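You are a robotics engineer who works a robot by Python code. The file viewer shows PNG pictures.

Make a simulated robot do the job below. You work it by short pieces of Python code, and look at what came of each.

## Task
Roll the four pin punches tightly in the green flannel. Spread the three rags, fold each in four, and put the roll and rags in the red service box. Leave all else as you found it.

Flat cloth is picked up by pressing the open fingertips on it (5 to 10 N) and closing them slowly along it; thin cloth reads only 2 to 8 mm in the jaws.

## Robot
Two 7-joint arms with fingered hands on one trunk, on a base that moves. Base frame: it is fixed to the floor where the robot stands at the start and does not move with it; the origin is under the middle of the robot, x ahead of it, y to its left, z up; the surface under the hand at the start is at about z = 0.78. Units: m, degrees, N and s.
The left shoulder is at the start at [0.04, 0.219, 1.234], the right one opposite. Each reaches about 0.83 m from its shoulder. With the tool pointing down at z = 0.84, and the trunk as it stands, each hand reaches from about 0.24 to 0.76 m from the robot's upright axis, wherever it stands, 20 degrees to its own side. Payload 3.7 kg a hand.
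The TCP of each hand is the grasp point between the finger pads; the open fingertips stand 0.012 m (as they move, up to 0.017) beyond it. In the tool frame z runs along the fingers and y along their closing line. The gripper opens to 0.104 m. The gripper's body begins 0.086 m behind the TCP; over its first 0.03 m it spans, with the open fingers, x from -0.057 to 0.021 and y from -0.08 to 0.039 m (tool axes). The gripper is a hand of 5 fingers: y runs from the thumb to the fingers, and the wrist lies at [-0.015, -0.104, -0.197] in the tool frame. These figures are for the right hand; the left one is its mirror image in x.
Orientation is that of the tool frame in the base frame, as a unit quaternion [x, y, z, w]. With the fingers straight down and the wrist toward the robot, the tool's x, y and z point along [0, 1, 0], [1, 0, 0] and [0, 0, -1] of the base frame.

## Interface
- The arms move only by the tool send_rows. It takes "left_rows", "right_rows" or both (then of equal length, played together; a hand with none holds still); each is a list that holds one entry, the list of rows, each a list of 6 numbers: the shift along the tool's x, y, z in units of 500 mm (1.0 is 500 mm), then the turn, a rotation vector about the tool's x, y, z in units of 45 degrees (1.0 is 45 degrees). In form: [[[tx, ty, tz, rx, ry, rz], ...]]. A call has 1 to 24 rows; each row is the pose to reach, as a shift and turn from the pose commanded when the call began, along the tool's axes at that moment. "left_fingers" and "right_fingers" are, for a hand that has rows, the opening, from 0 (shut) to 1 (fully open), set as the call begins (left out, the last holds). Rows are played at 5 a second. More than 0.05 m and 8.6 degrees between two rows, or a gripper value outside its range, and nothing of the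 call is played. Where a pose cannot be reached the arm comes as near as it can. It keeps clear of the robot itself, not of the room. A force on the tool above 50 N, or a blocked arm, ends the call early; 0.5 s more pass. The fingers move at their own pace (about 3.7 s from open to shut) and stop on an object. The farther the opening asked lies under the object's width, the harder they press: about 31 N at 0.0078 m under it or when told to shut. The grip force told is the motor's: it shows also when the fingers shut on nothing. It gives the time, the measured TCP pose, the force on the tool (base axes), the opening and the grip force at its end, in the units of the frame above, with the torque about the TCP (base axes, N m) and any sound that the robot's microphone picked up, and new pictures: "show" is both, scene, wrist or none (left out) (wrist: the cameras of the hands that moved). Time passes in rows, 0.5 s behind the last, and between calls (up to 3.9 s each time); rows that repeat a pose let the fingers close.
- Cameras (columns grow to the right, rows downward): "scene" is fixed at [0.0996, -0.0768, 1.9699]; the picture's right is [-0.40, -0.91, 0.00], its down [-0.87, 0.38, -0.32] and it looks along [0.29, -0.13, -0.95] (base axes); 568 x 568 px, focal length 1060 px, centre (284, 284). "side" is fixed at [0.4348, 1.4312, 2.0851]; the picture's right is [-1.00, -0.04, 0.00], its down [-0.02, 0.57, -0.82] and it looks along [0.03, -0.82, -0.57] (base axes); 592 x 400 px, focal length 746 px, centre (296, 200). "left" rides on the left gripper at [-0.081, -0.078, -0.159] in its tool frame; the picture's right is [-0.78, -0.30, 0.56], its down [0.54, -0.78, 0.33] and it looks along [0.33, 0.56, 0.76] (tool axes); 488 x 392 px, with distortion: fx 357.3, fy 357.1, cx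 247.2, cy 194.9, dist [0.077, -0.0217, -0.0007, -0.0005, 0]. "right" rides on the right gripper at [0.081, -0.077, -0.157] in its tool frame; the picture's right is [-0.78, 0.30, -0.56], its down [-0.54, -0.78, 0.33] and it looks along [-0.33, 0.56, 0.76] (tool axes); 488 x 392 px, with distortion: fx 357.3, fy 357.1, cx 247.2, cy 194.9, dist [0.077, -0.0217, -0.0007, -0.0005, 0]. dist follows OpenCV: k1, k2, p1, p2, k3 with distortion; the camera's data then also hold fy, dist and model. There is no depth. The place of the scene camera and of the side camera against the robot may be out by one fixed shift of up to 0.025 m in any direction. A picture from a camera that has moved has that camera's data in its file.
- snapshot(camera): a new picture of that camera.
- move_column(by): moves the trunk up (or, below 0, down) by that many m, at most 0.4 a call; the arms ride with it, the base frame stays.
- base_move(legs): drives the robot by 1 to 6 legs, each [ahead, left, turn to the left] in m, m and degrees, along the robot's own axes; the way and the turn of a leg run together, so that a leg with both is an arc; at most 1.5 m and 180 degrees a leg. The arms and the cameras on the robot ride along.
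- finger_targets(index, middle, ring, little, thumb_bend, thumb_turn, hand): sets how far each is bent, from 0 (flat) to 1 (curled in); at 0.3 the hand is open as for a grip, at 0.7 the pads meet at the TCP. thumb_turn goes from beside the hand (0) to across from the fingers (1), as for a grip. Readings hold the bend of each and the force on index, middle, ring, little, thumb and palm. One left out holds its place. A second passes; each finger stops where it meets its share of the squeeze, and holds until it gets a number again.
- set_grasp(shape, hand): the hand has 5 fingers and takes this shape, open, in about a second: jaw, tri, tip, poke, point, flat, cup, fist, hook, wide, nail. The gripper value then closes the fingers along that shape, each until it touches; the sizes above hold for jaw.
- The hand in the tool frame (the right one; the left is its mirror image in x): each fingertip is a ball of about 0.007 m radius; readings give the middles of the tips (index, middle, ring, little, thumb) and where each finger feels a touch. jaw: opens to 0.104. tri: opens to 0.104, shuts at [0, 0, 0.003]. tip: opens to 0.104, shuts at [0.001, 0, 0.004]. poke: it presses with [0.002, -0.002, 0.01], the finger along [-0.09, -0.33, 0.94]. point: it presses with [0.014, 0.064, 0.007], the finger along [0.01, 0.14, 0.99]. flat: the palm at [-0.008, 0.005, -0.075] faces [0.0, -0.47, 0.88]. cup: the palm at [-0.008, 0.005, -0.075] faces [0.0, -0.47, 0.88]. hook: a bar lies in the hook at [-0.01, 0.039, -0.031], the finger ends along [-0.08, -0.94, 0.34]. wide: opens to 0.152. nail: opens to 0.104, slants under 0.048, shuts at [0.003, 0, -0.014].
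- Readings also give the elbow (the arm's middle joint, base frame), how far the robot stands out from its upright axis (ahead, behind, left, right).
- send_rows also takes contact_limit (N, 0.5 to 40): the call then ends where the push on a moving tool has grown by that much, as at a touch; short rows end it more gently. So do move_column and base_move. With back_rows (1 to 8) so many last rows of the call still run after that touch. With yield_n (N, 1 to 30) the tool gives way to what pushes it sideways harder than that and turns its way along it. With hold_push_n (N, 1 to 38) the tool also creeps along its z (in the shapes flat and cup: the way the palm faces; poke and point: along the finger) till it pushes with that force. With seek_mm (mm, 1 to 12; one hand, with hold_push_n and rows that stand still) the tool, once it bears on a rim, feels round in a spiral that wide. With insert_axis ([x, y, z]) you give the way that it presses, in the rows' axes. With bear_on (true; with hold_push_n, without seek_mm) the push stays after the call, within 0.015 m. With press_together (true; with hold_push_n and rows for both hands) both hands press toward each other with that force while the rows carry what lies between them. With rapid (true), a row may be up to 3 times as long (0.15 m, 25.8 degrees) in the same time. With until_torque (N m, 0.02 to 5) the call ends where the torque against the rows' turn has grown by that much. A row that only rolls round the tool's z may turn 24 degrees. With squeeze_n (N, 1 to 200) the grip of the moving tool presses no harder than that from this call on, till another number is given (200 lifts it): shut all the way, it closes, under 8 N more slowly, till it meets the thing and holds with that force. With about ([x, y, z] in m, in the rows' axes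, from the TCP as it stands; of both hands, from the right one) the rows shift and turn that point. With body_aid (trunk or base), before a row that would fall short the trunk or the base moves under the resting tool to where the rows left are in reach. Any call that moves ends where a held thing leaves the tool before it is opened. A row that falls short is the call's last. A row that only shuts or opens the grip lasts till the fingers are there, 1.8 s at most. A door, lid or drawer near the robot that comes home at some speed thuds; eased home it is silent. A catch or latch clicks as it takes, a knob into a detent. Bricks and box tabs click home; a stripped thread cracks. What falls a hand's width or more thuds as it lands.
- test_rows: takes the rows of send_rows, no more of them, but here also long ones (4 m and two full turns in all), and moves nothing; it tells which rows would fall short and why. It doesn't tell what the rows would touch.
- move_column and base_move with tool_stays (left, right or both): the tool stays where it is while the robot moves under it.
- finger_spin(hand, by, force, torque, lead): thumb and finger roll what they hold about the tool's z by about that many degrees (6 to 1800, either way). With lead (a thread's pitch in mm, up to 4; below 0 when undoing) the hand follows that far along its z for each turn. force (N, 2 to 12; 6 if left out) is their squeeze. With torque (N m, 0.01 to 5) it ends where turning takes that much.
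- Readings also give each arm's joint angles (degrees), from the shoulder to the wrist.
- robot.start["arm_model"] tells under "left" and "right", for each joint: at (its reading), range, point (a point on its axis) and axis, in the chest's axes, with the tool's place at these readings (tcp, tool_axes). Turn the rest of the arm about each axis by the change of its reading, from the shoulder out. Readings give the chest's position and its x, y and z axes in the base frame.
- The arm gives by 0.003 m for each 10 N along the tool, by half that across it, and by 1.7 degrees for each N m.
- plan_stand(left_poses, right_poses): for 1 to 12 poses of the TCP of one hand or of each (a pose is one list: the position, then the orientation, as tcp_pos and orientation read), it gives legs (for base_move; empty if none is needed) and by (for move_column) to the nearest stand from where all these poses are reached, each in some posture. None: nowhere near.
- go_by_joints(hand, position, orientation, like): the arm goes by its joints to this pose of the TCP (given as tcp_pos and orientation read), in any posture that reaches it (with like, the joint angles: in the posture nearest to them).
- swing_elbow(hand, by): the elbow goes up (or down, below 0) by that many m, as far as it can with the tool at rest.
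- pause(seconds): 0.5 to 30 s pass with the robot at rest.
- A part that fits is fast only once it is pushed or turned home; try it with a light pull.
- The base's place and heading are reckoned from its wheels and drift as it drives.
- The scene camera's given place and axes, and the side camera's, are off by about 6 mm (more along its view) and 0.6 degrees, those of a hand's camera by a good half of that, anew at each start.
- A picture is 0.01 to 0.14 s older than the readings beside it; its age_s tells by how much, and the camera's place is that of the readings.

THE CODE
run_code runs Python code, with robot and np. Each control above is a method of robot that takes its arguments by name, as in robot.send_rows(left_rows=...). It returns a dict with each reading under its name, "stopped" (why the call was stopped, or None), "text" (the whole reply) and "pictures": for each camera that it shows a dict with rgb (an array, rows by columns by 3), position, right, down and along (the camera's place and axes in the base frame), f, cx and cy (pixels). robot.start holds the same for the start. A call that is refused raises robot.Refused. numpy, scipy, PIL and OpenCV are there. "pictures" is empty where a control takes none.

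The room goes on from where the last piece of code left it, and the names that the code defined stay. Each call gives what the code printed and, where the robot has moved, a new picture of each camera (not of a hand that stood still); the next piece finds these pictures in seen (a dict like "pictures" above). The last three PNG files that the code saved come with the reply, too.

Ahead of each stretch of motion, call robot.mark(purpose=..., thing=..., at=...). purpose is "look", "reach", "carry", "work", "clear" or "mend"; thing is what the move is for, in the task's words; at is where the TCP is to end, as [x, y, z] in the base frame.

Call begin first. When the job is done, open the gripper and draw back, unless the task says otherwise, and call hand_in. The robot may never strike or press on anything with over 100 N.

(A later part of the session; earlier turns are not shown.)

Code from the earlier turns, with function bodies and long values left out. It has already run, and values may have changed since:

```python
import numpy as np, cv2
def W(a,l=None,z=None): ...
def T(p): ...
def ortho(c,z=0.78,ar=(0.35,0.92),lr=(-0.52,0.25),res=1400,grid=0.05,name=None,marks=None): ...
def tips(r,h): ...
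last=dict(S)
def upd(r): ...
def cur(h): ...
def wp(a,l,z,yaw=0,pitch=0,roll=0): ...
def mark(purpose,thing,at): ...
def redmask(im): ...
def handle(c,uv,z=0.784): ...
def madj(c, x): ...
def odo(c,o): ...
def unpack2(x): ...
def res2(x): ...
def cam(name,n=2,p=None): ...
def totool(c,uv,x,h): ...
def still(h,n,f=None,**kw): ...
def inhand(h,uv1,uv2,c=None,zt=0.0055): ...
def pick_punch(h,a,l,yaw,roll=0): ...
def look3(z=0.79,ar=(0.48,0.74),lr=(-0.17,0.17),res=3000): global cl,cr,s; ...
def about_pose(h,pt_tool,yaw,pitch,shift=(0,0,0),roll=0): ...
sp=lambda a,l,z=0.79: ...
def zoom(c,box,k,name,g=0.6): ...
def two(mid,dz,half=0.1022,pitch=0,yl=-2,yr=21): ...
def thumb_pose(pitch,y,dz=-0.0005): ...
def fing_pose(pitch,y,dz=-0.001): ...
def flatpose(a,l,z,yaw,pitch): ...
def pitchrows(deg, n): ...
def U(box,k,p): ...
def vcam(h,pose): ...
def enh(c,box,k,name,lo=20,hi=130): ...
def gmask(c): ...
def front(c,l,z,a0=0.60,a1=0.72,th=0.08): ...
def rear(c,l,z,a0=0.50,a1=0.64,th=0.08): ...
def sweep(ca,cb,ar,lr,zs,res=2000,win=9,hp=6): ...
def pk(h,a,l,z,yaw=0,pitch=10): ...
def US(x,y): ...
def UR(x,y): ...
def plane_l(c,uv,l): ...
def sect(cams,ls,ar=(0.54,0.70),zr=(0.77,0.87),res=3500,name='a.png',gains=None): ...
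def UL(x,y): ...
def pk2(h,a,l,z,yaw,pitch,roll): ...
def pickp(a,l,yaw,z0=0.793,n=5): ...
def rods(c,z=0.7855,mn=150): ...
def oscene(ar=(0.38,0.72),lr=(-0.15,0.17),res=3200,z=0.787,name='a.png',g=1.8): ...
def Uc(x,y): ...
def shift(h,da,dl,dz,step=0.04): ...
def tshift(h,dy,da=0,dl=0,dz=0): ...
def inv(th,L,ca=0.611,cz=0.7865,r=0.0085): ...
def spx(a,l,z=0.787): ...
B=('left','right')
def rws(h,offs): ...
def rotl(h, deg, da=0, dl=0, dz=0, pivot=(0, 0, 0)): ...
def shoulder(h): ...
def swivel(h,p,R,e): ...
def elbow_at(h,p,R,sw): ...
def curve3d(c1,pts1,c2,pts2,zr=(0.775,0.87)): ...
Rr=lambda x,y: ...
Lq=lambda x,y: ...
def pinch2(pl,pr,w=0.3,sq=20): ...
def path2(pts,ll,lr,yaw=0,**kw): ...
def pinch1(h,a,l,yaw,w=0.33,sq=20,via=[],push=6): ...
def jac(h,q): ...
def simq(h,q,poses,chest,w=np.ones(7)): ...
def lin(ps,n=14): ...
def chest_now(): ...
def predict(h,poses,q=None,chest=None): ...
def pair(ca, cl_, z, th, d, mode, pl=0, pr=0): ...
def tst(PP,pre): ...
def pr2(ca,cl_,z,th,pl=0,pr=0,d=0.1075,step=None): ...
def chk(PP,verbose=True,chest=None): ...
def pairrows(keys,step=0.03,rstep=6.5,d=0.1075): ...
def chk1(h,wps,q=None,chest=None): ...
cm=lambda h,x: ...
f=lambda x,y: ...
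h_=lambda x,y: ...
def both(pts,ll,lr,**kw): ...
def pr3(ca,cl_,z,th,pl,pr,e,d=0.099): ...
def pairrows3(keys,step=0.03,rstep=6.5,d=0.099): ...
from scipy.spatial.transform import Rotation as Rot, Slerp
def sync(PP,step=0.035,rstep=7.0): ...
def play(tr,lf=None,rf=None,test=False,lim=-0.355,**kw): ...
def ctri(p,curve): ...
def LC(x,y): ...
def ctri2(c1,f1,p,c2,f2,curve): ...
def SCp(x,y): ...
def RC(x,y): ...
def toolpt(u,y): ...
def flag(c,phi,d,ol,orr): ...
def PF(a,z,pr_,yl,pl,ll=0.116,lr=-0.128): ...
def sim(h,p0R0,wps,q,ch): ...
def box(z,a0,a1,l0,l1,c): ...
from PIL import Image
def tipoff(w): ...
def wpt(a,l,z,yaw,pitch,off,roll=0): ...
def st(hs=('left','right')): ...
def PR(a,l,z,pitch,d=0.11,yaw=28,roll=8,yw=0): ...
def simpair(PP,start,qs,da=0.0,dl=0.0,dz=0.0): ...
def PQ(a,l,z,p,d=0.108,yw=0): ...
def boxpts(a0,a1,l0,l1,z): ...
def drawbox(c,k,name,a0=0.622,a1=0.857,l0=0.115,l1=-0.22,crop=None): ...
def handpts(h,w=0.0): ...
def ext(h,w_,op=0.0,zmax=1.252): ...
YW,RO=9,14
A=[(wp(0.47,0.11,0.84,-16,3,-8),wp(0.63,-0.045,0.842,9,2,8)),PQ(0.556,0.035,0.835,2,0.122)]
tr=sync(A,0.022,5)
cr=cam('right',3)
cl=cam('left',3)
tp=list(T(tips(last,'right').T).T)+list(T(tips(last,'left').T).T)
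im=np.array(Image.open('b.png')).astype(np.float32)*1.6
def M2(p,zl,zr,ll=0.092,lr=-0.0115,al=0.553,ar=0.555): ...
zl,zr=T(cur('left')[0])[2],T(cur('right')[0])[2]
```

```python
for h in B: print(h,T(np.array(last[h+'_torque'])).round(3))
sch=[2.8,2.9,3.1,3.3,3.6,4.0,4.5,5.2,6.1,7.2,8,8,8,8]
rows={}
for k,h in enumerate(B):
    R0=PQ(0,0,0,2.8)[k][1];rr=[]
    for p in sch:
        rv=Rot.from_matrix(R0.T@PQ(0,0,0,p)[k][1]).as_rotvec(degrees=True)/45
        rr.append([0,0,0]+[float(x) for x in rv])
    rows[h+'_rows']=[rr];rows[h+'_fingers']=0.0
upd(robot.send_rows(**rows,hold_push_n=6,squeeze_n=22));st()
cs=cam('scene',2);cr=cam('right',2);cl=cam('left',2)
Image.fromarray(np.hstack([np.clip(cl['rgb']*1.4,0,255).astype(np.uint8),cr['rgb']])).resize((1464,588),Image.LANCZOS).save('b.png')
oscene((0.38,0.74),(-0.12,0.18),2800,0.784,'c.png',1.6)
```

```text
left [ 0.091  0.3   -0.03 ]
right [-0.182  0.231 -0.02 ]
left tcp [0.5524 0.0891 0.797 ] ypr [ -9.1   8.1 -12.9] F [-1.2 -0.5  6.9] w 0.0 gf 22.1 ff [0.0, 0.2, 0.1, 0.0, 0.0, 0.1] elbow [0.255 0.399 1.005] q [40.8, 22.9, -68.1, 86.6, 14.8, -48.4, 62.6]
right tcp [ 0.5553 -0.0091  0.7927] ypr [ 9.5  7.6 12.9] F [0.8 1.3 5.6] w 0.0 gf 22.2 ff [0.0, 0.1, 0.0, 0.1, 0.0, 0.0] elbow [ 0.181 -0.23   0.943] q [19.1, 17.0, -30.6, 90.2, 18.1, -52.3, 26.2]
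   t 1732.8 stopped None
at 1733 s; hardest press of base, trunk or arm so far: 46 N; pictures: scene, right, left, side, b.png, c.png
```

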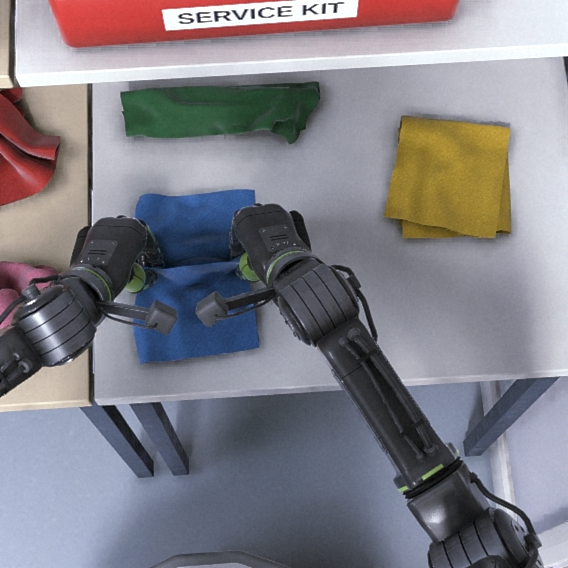

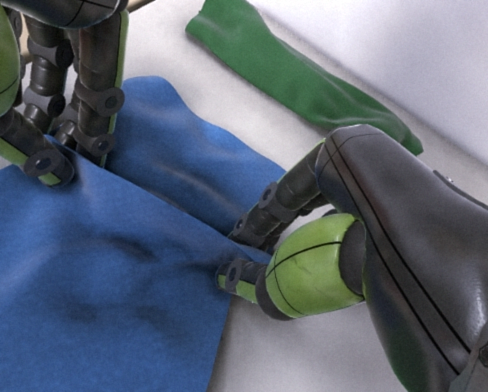

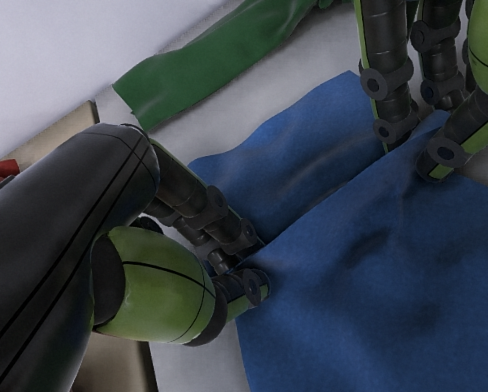

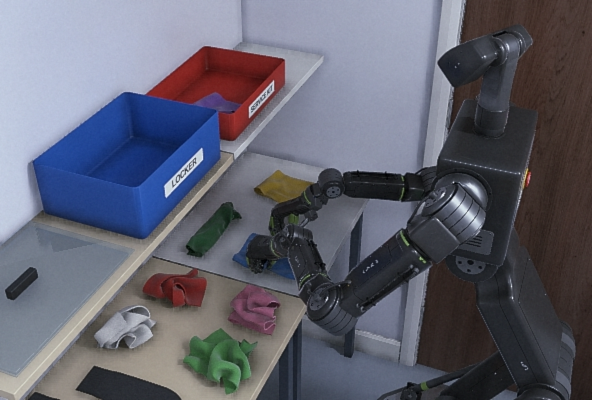

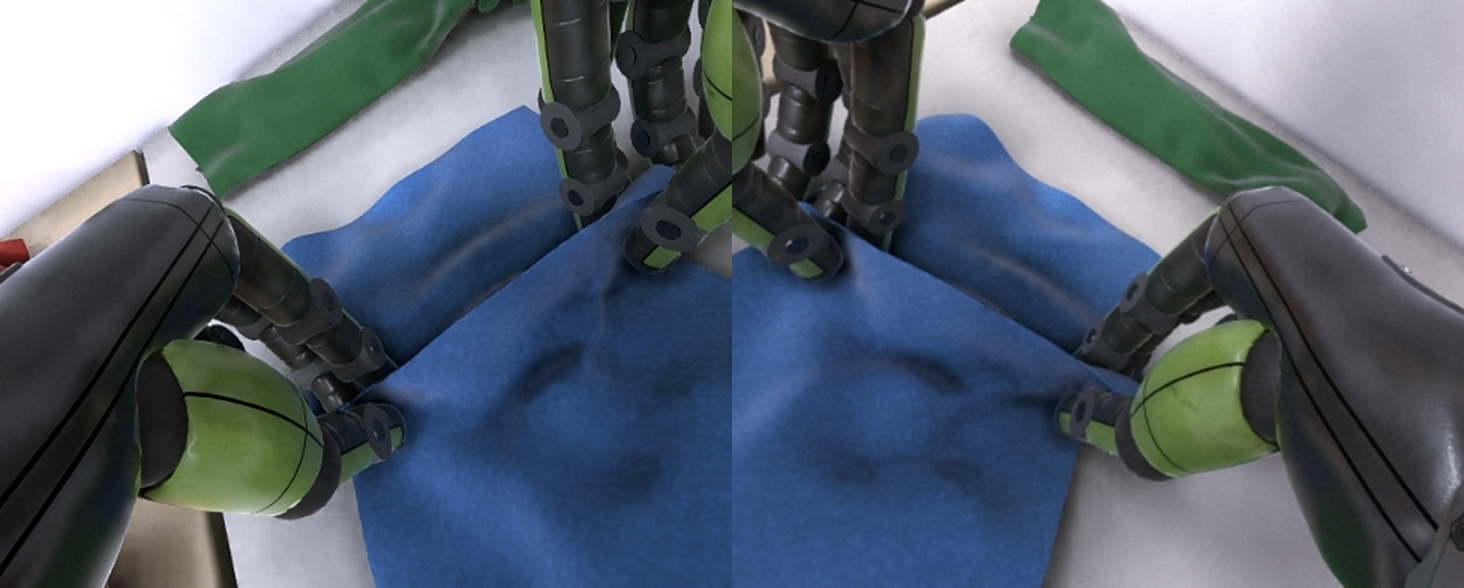

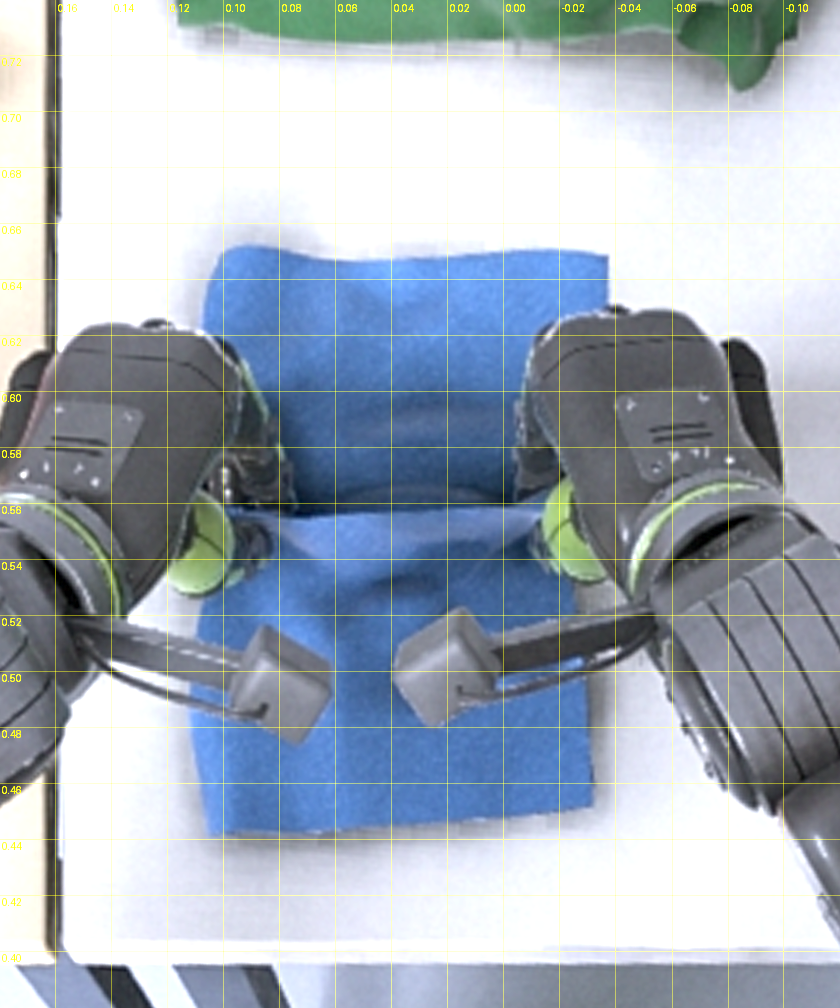

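```python
D=0.0972
mark('work','blue rag: second fold by lifting its middle',[0.53,-0.03,0.96])
play(sync([PQ(0.553,0.04,0.83,8,D),PQ(0.545,0.035,0.89,9,D),PQ(0.53,0.02,0.955,13,D)],0.02,5));st()
cs=cam('scene',2);cr=cam('right',2);cl=cam('left',2);cd=cam('side',3)
Image.fromarray(np.hstack([np.clip(cl['rgb']*1.3,0,255).astype(np.uint8),cr['rgb']])).resize((1464,588),Image.LANCZOS).save('b.png')
for c in (-0.10,):
  for pp in [(0.62,1.287,30),(0.68,1.273,24),(0.735,1.235,20),(0.772,1.202,17)]:
    w_=PQ(pp[0],c,pp[1],pp[2],D)
    print(c,pp,'R',ext('right',w_[1],0.25,1.26),'|| L',ext('left',w_[0],0.25,1.26))
PP=[PQ(0.522,-0.04,1.12,26,D),PQ(0.538,-0.085,1.285,37,D)]
qs=simpair(PP,[cur('left'),cur('right')],[last['left_joint angles'],last['right_joint angles']])
d_=W(0.07,0,0)-W(0,0,0);s1=[(p[0]+d_,p[1]) for p in PP[-1]]
simpair([PQ(0.68,-0.10,1.275,25,D),PQ(0.735,-0.10,1.235,20,D),PQ(0.775,-0.10,1.2,18,D)],s1,qs,0.07);
```

```text
left tcp [0.5298 0.0693 0.9549] ypr [ -9.2  12.6 -11.8] F [0.3 0.1 0.6] w 0.0 gf 21.8 ff [0.0, 0.1, 0.1, 0.0, 0.0, 0.0] elbow [0.285 0.408 1.042] q [49.8, 24.4, -63.5, 110.0, 19.1, -72.9, 64.3]
right tcp [ 0.5288 -0.0288  0.952 ] ypr [ 9.  12.7 11.8] F [0.1 0.6 0.3] w 0.0 gf 21.7 ff [0.1, 0.0, 0.0, 0.0, 0.0, 0.0] elbow [ 0.197 -0.259  0.96 ] q [22.8, 22.1, -25.0, 117.6, 20.2, -76.4, 31.2]
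   t 1735.2 stopped None
-0.1 (0.62, 1.287, 30) R above, zmin 1.264 || L above, zmin 1.267
-0.1 (0.68, 1.273, 24) R a 0.657..0.657 l -0.151..-0.151 zmin 1.252 | all amax 0.722 || L a 0.657..0.657 l -0.049..-0.049 zmin 1.255 | all amax 0.722
-0.1 (0.735, 1.235, 20) R a 0.669..0.772 l -0.195..-0.128 zmin 1.216 | all amax 0.779 || L a 0.687..0.772 l -0.072..-0.005 zmin 1.219 | all amax 0.779
-0.1 (0.772, 1.202, 17) R a 0.698..0.818 l -0.204..-0.128 zmin 1.184 | all amax 0.818 || L a 0.698..0.818 l -0.072..0.004 zmin 1.187 | all amax 0.818
l [0.522 0.009 1.123] [ 66.  11. -61. 115.  17. -91.  65.] elb [0.345 0.341 1.105] minl 0.341 wr [0.356 0.086 1.251] mg 24 q6
l [ 0.538 -0.036  1.288] [ 85.  -0. -54. 102.  19. -94.  60.] elb [0.373 0.278 1.209] minl 0.278 wr [0.35  0.041 1.382] mg 20 q6
r [ 0.522 -0.089  1.12 ] [ 35.  30. -12. 130.  34. -88.  30.] elb [ 0.242 -0.3    1.012] minl -0.300 wr [ 0.356 -0.167  1.248] mg 13 q4
r [ 0.538 -0.134  1.285] [ 59.  33.  -7. 122.  45. -94.  25.] elb [ 0.307 -0.313  1.107] minl -0.313 wr [ 0.35  -0.211  1.379] mg 13 q4
l [ 0.68  -0.051  1.278] [ 89.  -6. -50.  76.  29. -85.  52.] elb [0.441 0.248 1.232] minl 0.248 wr [0.516 0.026 1.409] mg 17 q2
l [ 0.735 -0.051  1.238] [ 88.  -9. -50.  59.  31. -75.  45.] elb [0.438 0.232 1.231] minl 0.232 wr [0.583 0.026 1.383] mg 14 q2
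l [ 0.775 -0.051  1.203] [ 89. -13. -49.  43.  33. -65.  39.] elb [0.434 0.211 1.234] minl 0.211 wr [0.628 0.026 1.353] mg 10 q2
r [ 0.68  -0.149  1.275] [ 69.  30. -13.  98.  46. -94.  19.] elb [ 0.402 -0.296  1.144] minl -0.313 wr [ 0.516 -0.226  1.406] mg 20 q6
r [ 0.735 -0.149  1.235] [ 70.  26. -16.  84.  44. -88.  13.] elb [ 0.412 -0.279  1.147] minl -0.296 wr [ 0.583 -0.226  1.379] mg 21 q6
r [ 0.775 -0.149  1.2  ] [ 71.  24. -18.  73.  43. -81.   8.] elb [ 0.418 -0.265  1.148] minl -0.279 wr [ 0.628 -0.226  1.35 ] mg 27 q6
at 1737 s; hardest press of base, trunk or arm so far: 46 N; pictures: scene, right, left, side, b.png
```

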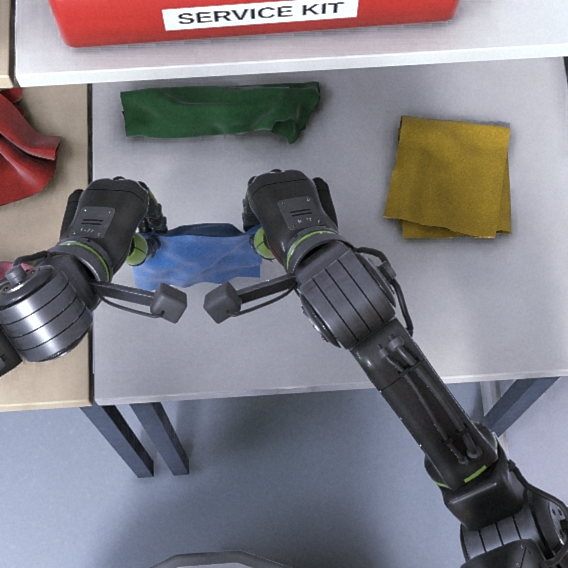

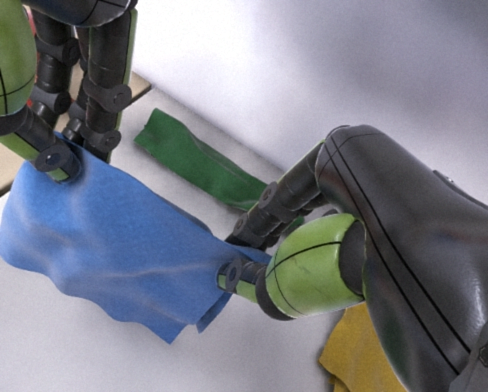

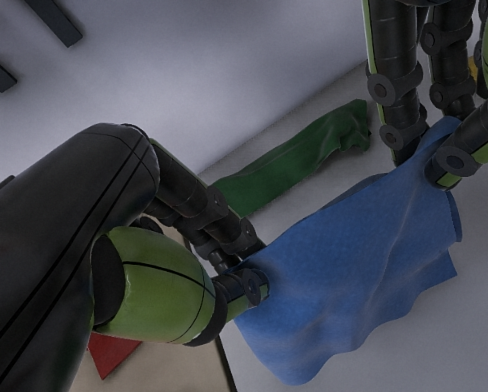

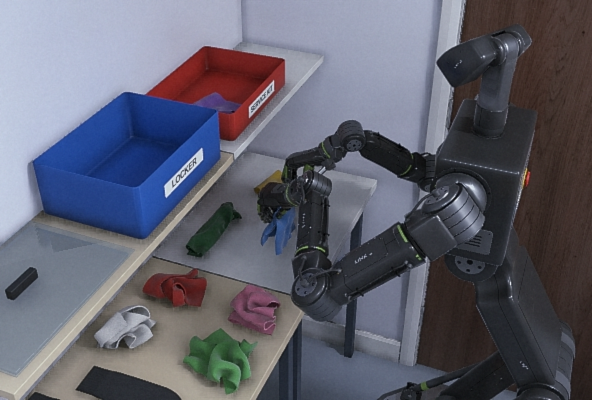

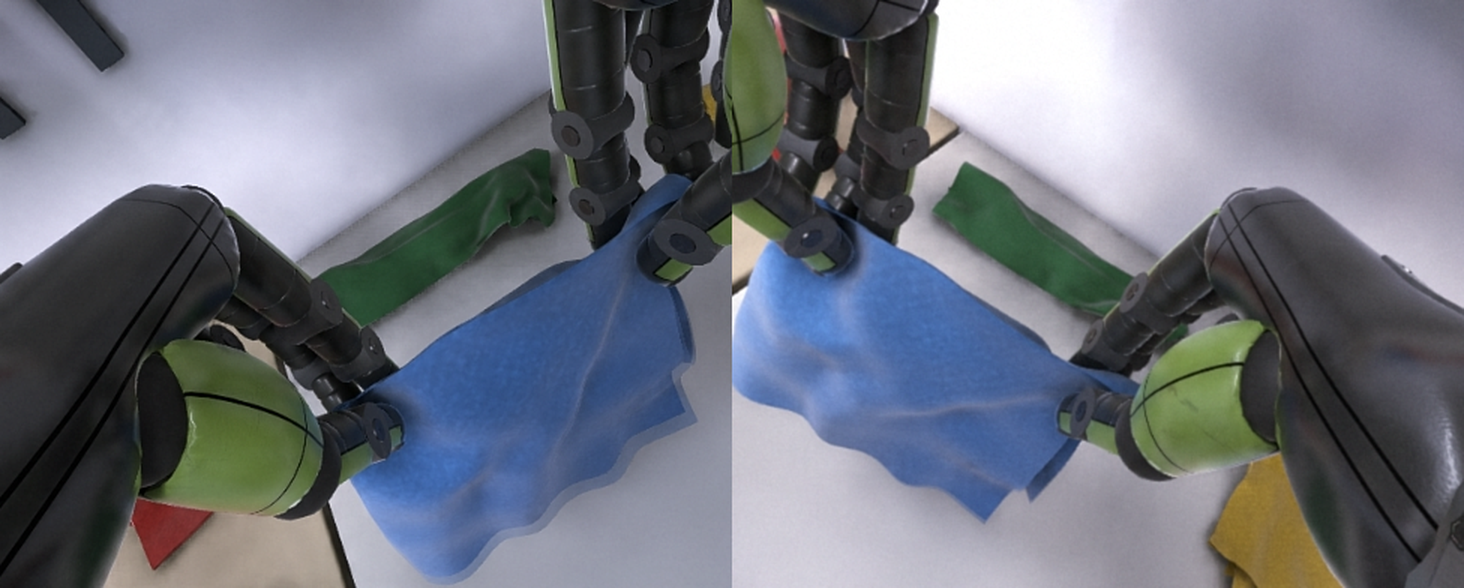

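```python
mark('carry','folded blue rag to the red service box',[0.752,-0.146,1.2])
C=-0.098;D=0.0965
tr=sync([PQ(0.522,-0.04,1.12,26,D),PQ(0.538,-0.09,1.287,37,D)],0.03,6);play(tr);st()
cr=cam('right',1);cl=cam('left',1);cd=cam('side',3)
enh(cd,(190,10,360,160),6,'c.png',10,170)
upd(robot.base_move(legs=[[0.07,0,0]]))
A=[PQ(0.645,C,1.285,29,D),PQ(0.685,C,1.271,24,D),PQ(0.718,C,1.238,21,D)]
tr=sync(A,0.017,5);play(tr);st()
cr=cam('right',2);cl=cam('left',2);cd=cam('side',3)
Image.fromarray(np.hstack([np.clip(cl['rgb']*1.4,0,255).astype(np.uint8),cr['rgb']])).resize((1464,588),Image.LANCZOS).save('b.png')
enh(cd,(140,10,340,170),6,'a.png',10,170)
```

```text
left tcp [ 0.5379 -0.0425  1.2894] ypr [-11.1  36.4  -7.2] F [0.1 0.4 0.2] w 0.0 gf 22.1 ff [0.0, 0.1, 0.0, 0.0, 0.1, 0.0] elbow [0.372 0.273 1.214] q [85.7, -0.9, -54.6, 101.7, 19.6, -94.7, 60.3]
right tcp [ 0.5365 -0.139   1.2858] ypr [11.  36.8  7.6] F [0.  0.4 0.4] w 0.0 gf 21.9 ff [0.1, 0.0, 0.0, 0.0, 0.1, 0.1] elbow [ 0.306 -0.317  1.108] q [59.4, 33.3, -6.2, 122.9, 45.2, -94.6, 26.0]
   t 1740.5 stopped None
left tcp [ 0.7169 -0.0492  1.2414] ypr [ -9.8  20.9 -10.4] F [0.1 0.4 0.3] w 0.0 gf 21.9 ff [0.2, 0.0, 0.0, 0.0, 0.1, 0.0] elbow [0.44  0.271 1.263] q [95.1, -1.3, -64.9, 68.0, 42.8, -73.1, 56.9]
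right tcp [ 0.7172 -0.1462  1.2384] ypr [ 9.7 21.1 10.6] F [0.2 0.8 0.4] w 0.0 gf 21.8 ff [0.1, 0.0, 0.0, 0.0, 0.0, 0.0] elbow [ 0.406 -0.287  1.139] q [68.2, 27.9, -15.5, 90.8, 44.7, -89.8, 16.2]
   t 1746.3 stopped None
at 1746 s; hardest press of base, trunk or arm so far: 46 N; pictures: scene, right, left, side, c.png, b.png, a.png
```

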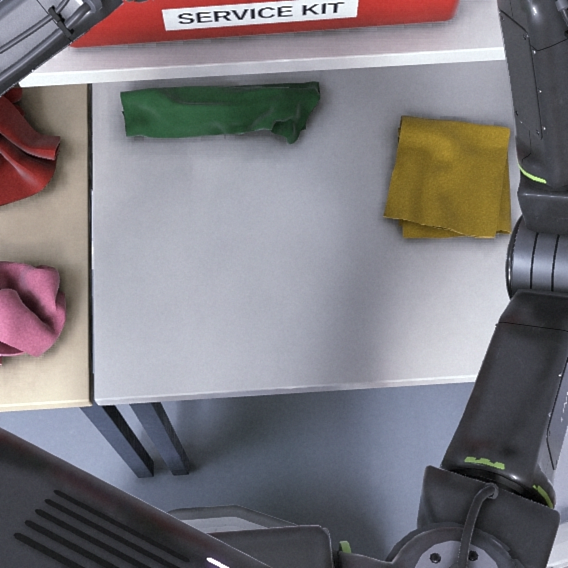

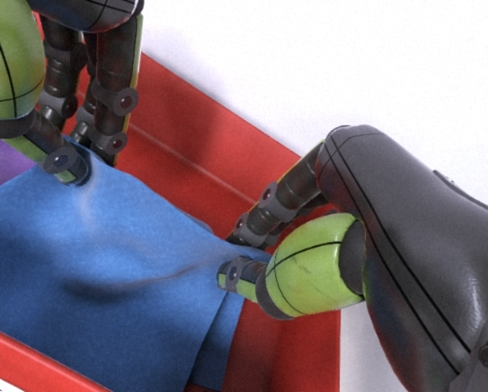

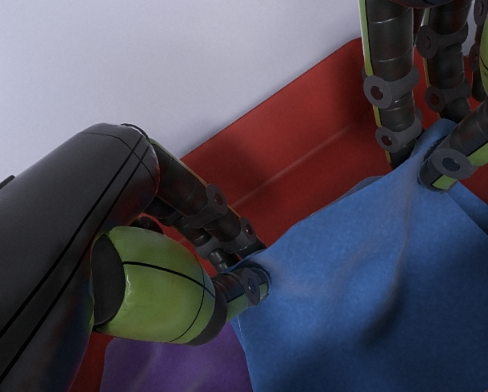

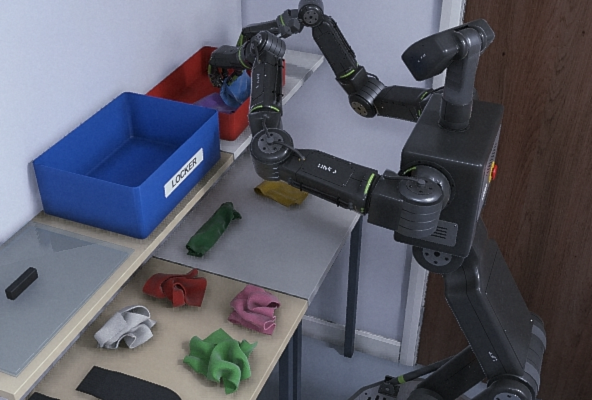

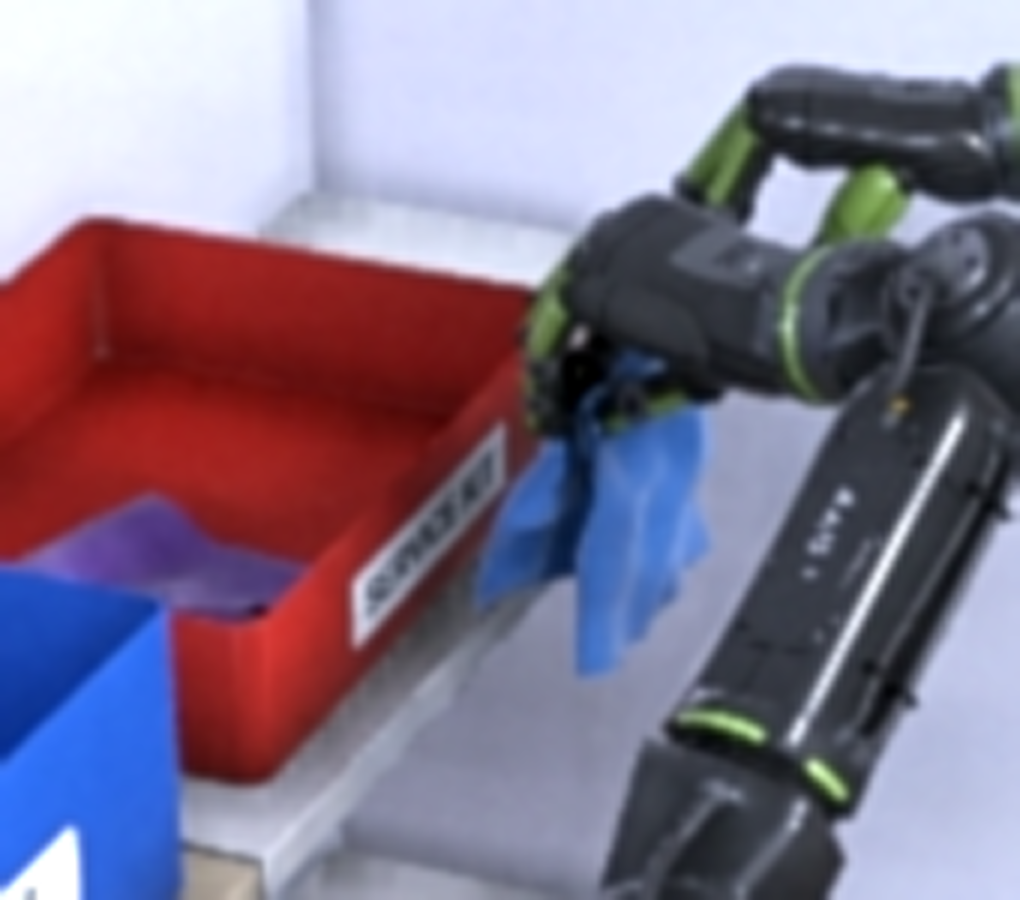

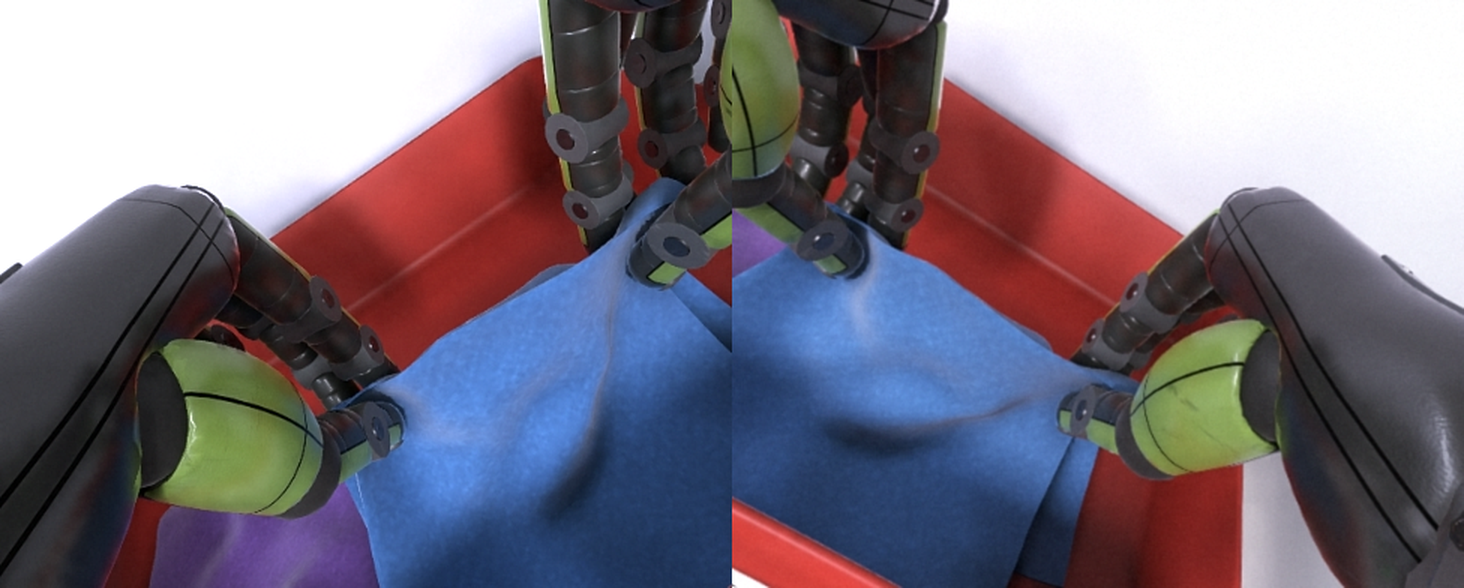

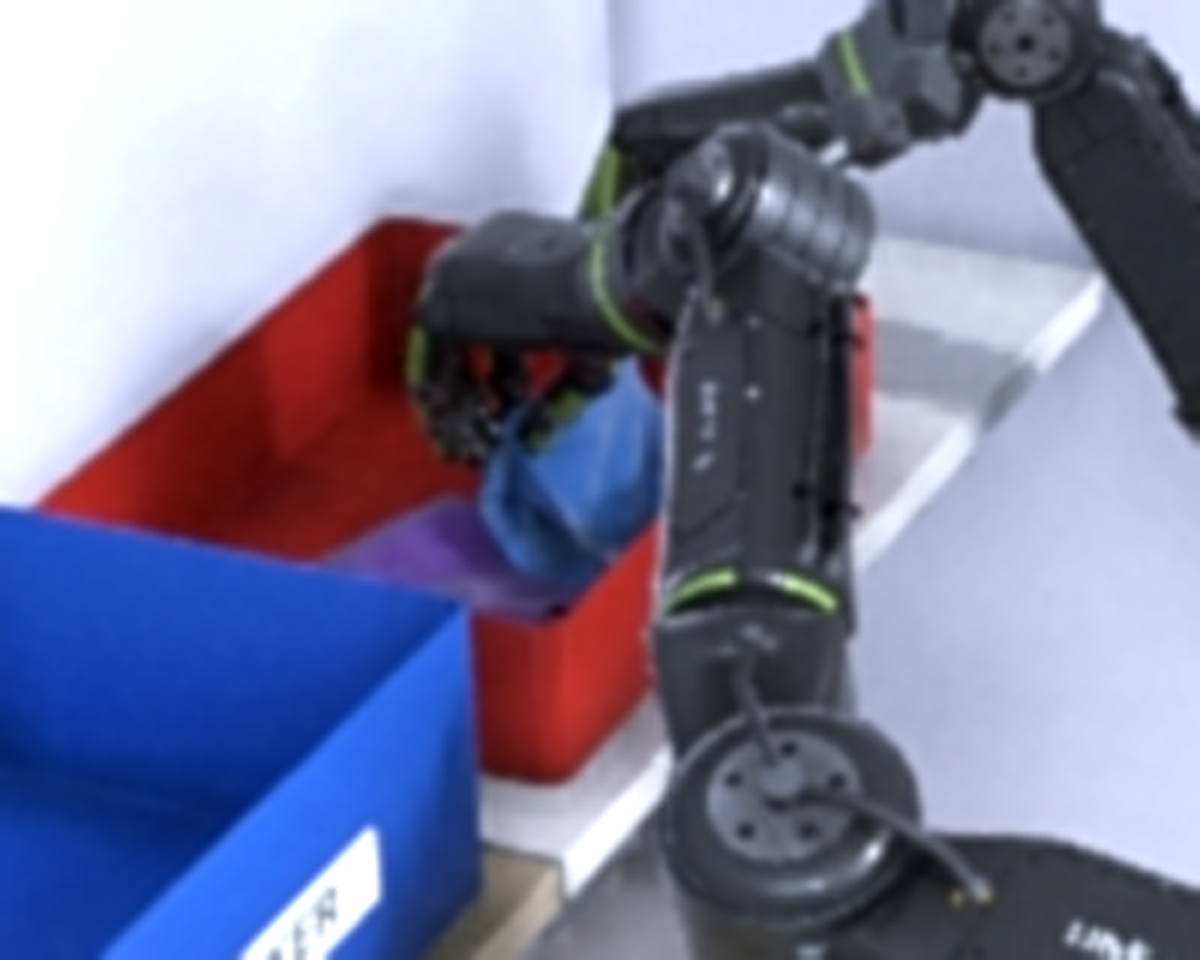

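```python
import inspect, linecache
st('left');st('right')
print(YW,RO)
```

```text
left tcp [ 0.7169 -0.0492  1.2414] ypr [ -9.8  20.9 -10.4] F [0.1 0.4 0.3] w 0.0 gf 21.9 ff [0.2, 0.0, 0.0, 0.0, 0.1, 0.0] elbow [0.44  0.271 1.263] q [95.1, -1.3, -64.9, 68.0, 42.8, -73.1, 56.9]
   t 1746.3 stopped None
right tcp [ 0.7172 -0.1462  1.2384] ypr [ 9.7 21.1 10.6] F [0.2 0.8 0.4] w 0.0 gf 21.8 ff [0.1, 0.0, 0.0, 0.0, 0.0, 0.0] elbow [ 0.406 -0.287  1.139] q [68.2, 27.9, -15.5, 90.8, 44.7, -89.8, 16.2]
   t 1746.3 stopped None
9 14
at 1746 s; hardest press of base, trunk or arm so far: 46 N; pictures: none, as the robot has not moved
```

```python
cr=cam('right');cl=cam('left');cd=cam('side');cs=cam('scene')
Image.fromarray(np.hstack([cl['rgb'],cr['rgb']])).resize((1952,784),Image.BICUBIC).save('a.png')
enh(cd,(140,10,340,170),6,'b.png',10,170)
Image.fromarray(cs['rgb']).resize((1136,1136),Image.BICUBIC).save('c.png')
```

```text
at 1746 s; hardest press of base, trunk or arm so far: 46 N; pictures: a.png, b.png, c.png
```

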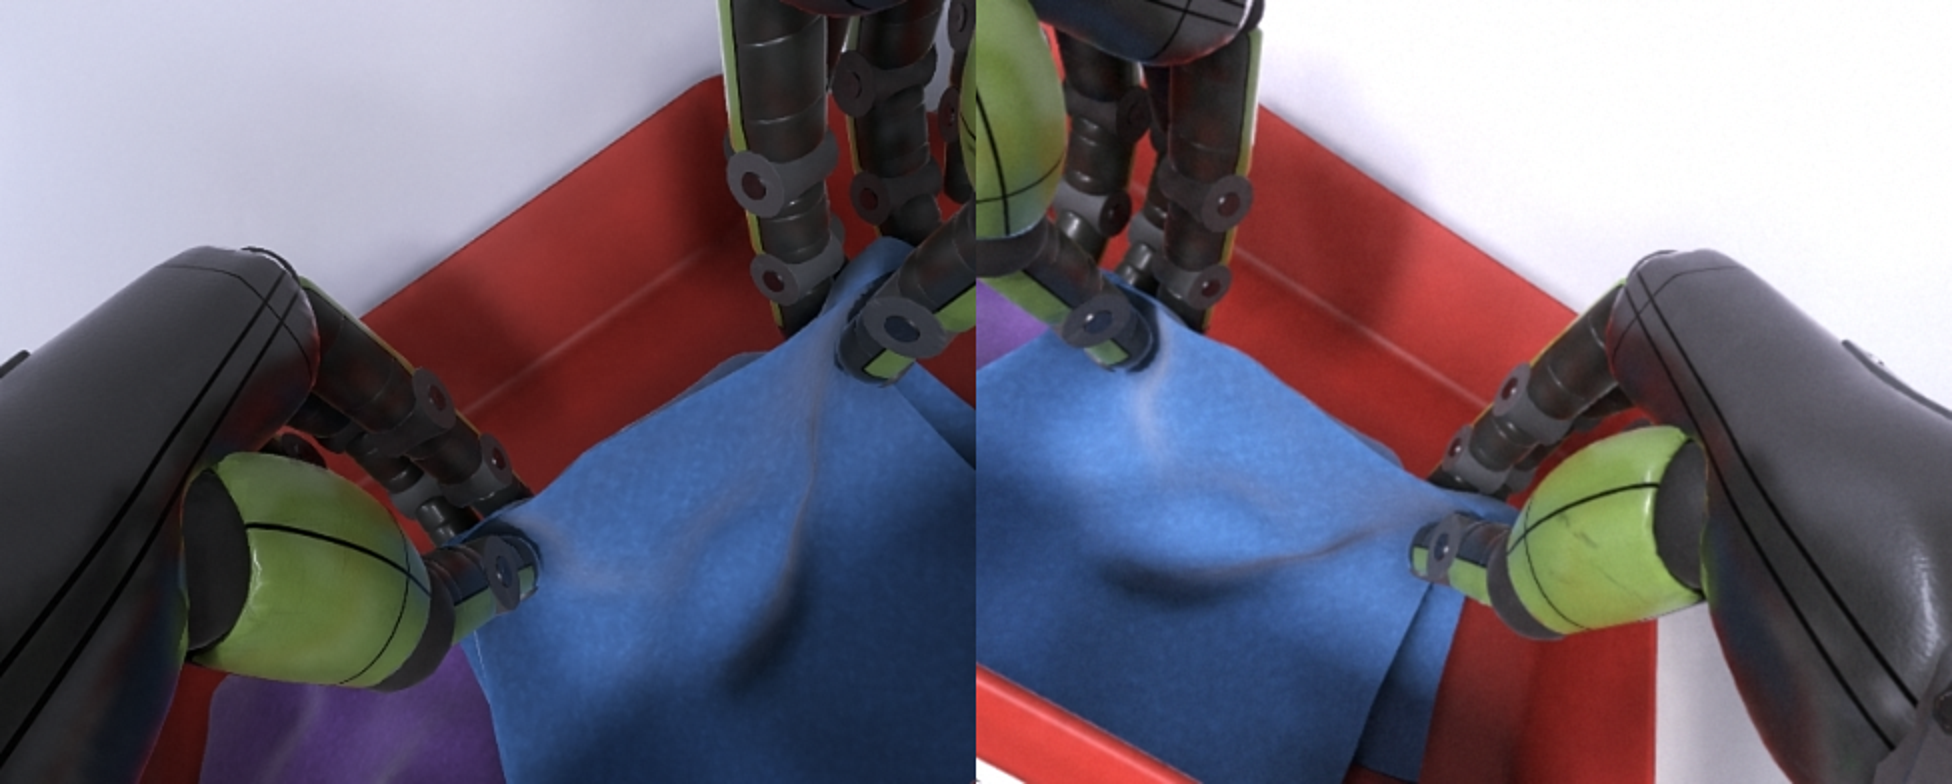

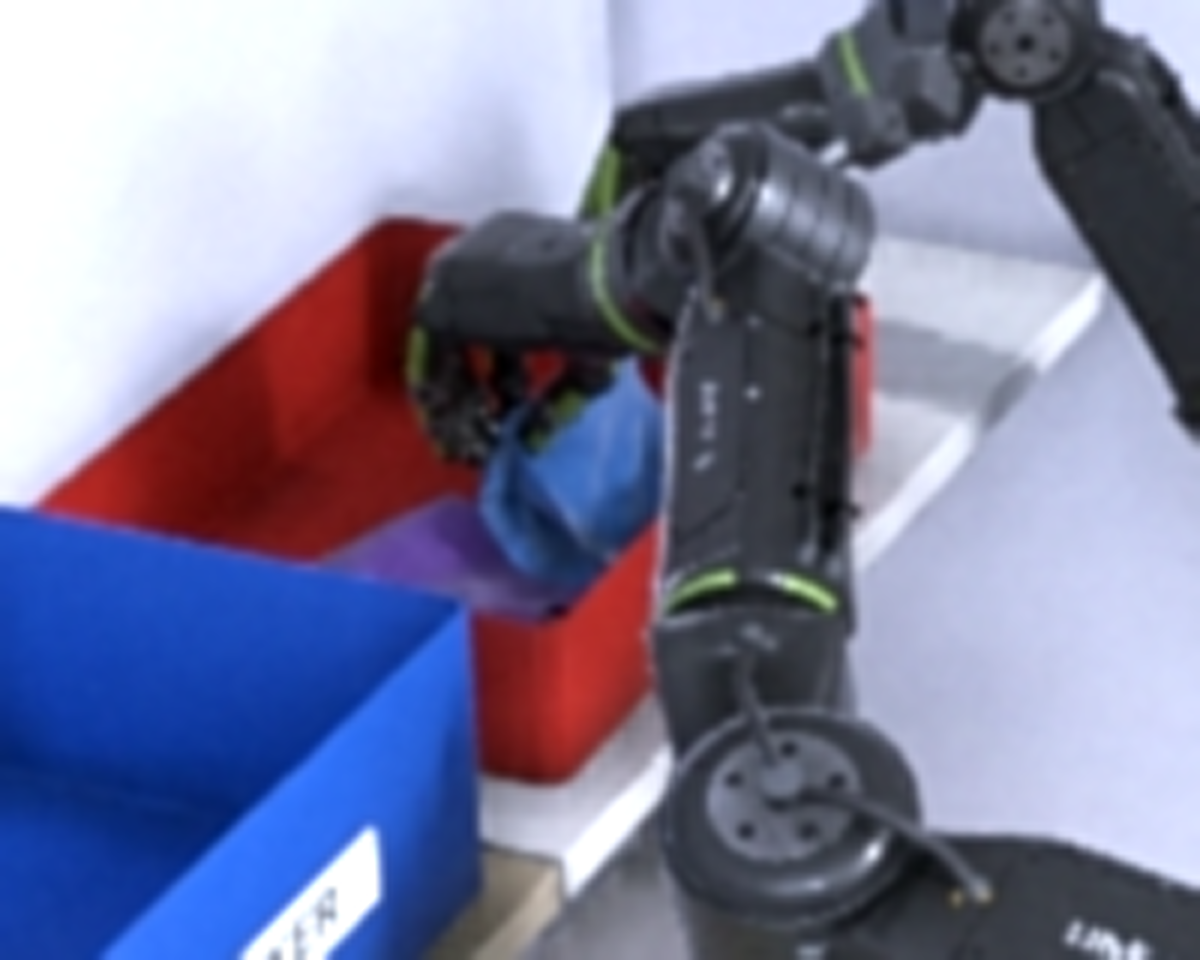

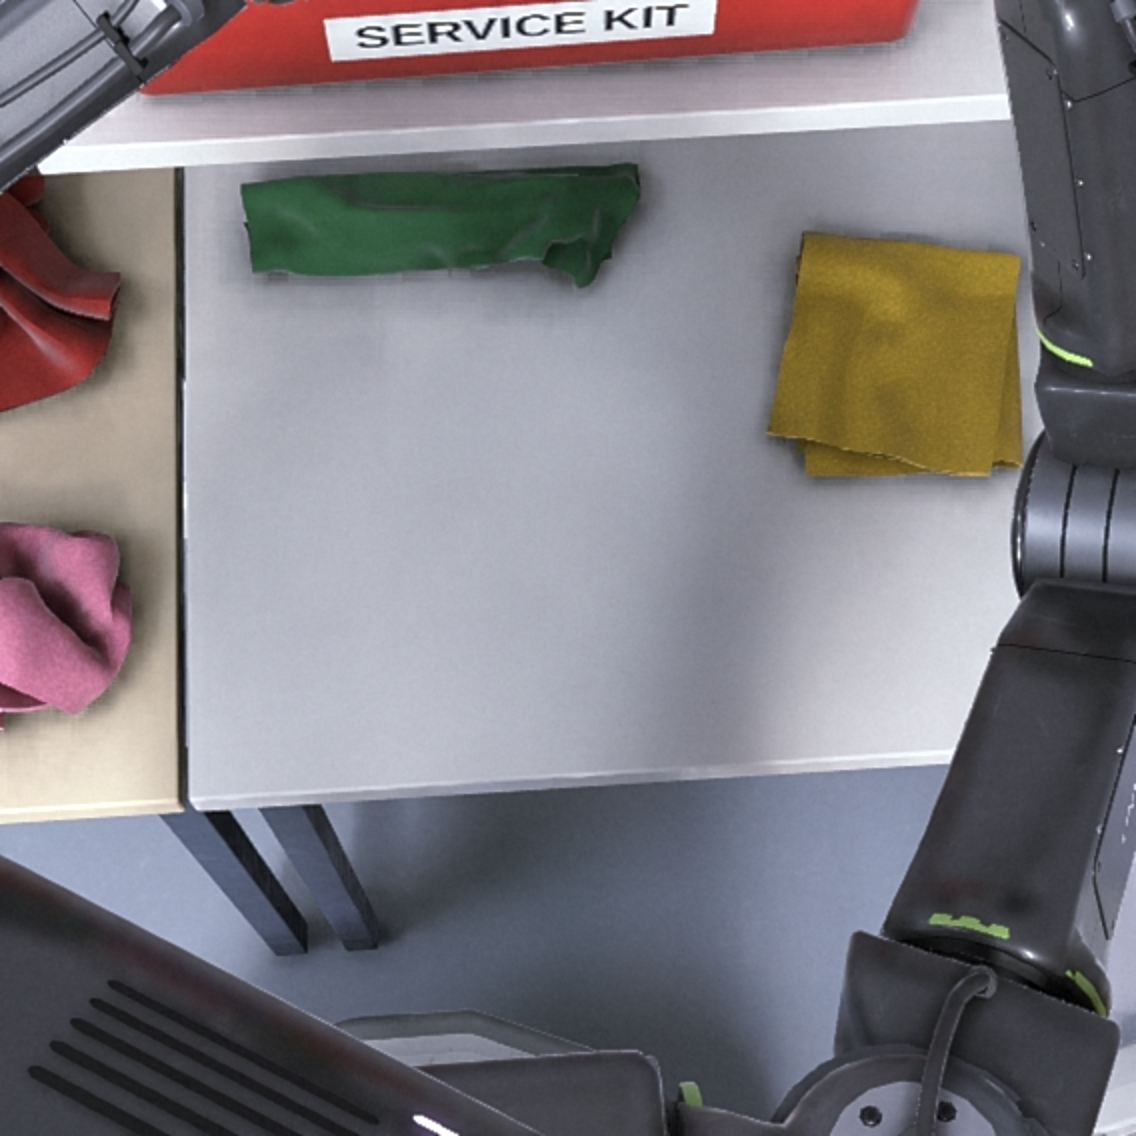

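```python
C=-0.098;D=0.0965
mark('carry','blue rag',[0.757,C,1.205])
tr=sync([PQ(0.740,C,1.220,19,D),PQ(0.757,C,1.205,17,D)],step=0.012)
play(tr,test='q')
r=play(tr,contact_limit=8)
st()
cr=cam('right');cl=cam('left');cd=cam('side')
Image.fromarray(np.hstack([cl['rgb'],cr['rgb']])).resize((1952,784),Image.BICUBIC).save('a.png')
enh(cd,(140,10,340,170),6,'b.png',10,170)
```

```text
left n 6 elbow l min 0.241 max 0.266 zmin 1.256 zmax 1.261 amax 0.442 wrist l min 0.028 q end [ 94.  -7. -65.  51.  46. -66.  49.] margin [ 75.  16.  82.  49. 118.  43. 116.]
right n 6 elbow l min -0.286 max -0.271 zmin 1.138 zmax 1.144 amax 0.417 wrist l min -0.224 q end [ 70.  25. -18.  78.  44. -85.  11.] margin [100.  48. 129.  55. 119.  26. 157.]
left tcp [ 0.7568 -0.0494  1.2095] ypr [ -9.3  16.9 -11.5] F [0.  0.2 0.8] w 0.0 gf 21.6 ff [0.1, 0.0, 0.0, 0.0, 0.0, 0.0] elbow [0.436 0.254 1.282] q [99.5, -4.0, -76.1, 52.6, 56.2, -61.5, 53.5]
right tcp [ 0.7562 -0.1455  1.2049] ypr [ 9.6 16.4 11.1] F [-0.3  2.   1.3] w 0.0 gf 10.4 ff [0.0, 0.0, 0.0, 1.6, 0.1, 0.0] elbow [ 0.416 -0.271  1.146] q [70.4, 24.9, -18.2, 78.0, 43.8, -85.7, 11.6]
   t 1748.9 stopped None
at 1749 s; hardest press of base, trunk or arm so far: 46 N; pictures: scene, right, left, side, a.png, b.png
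```

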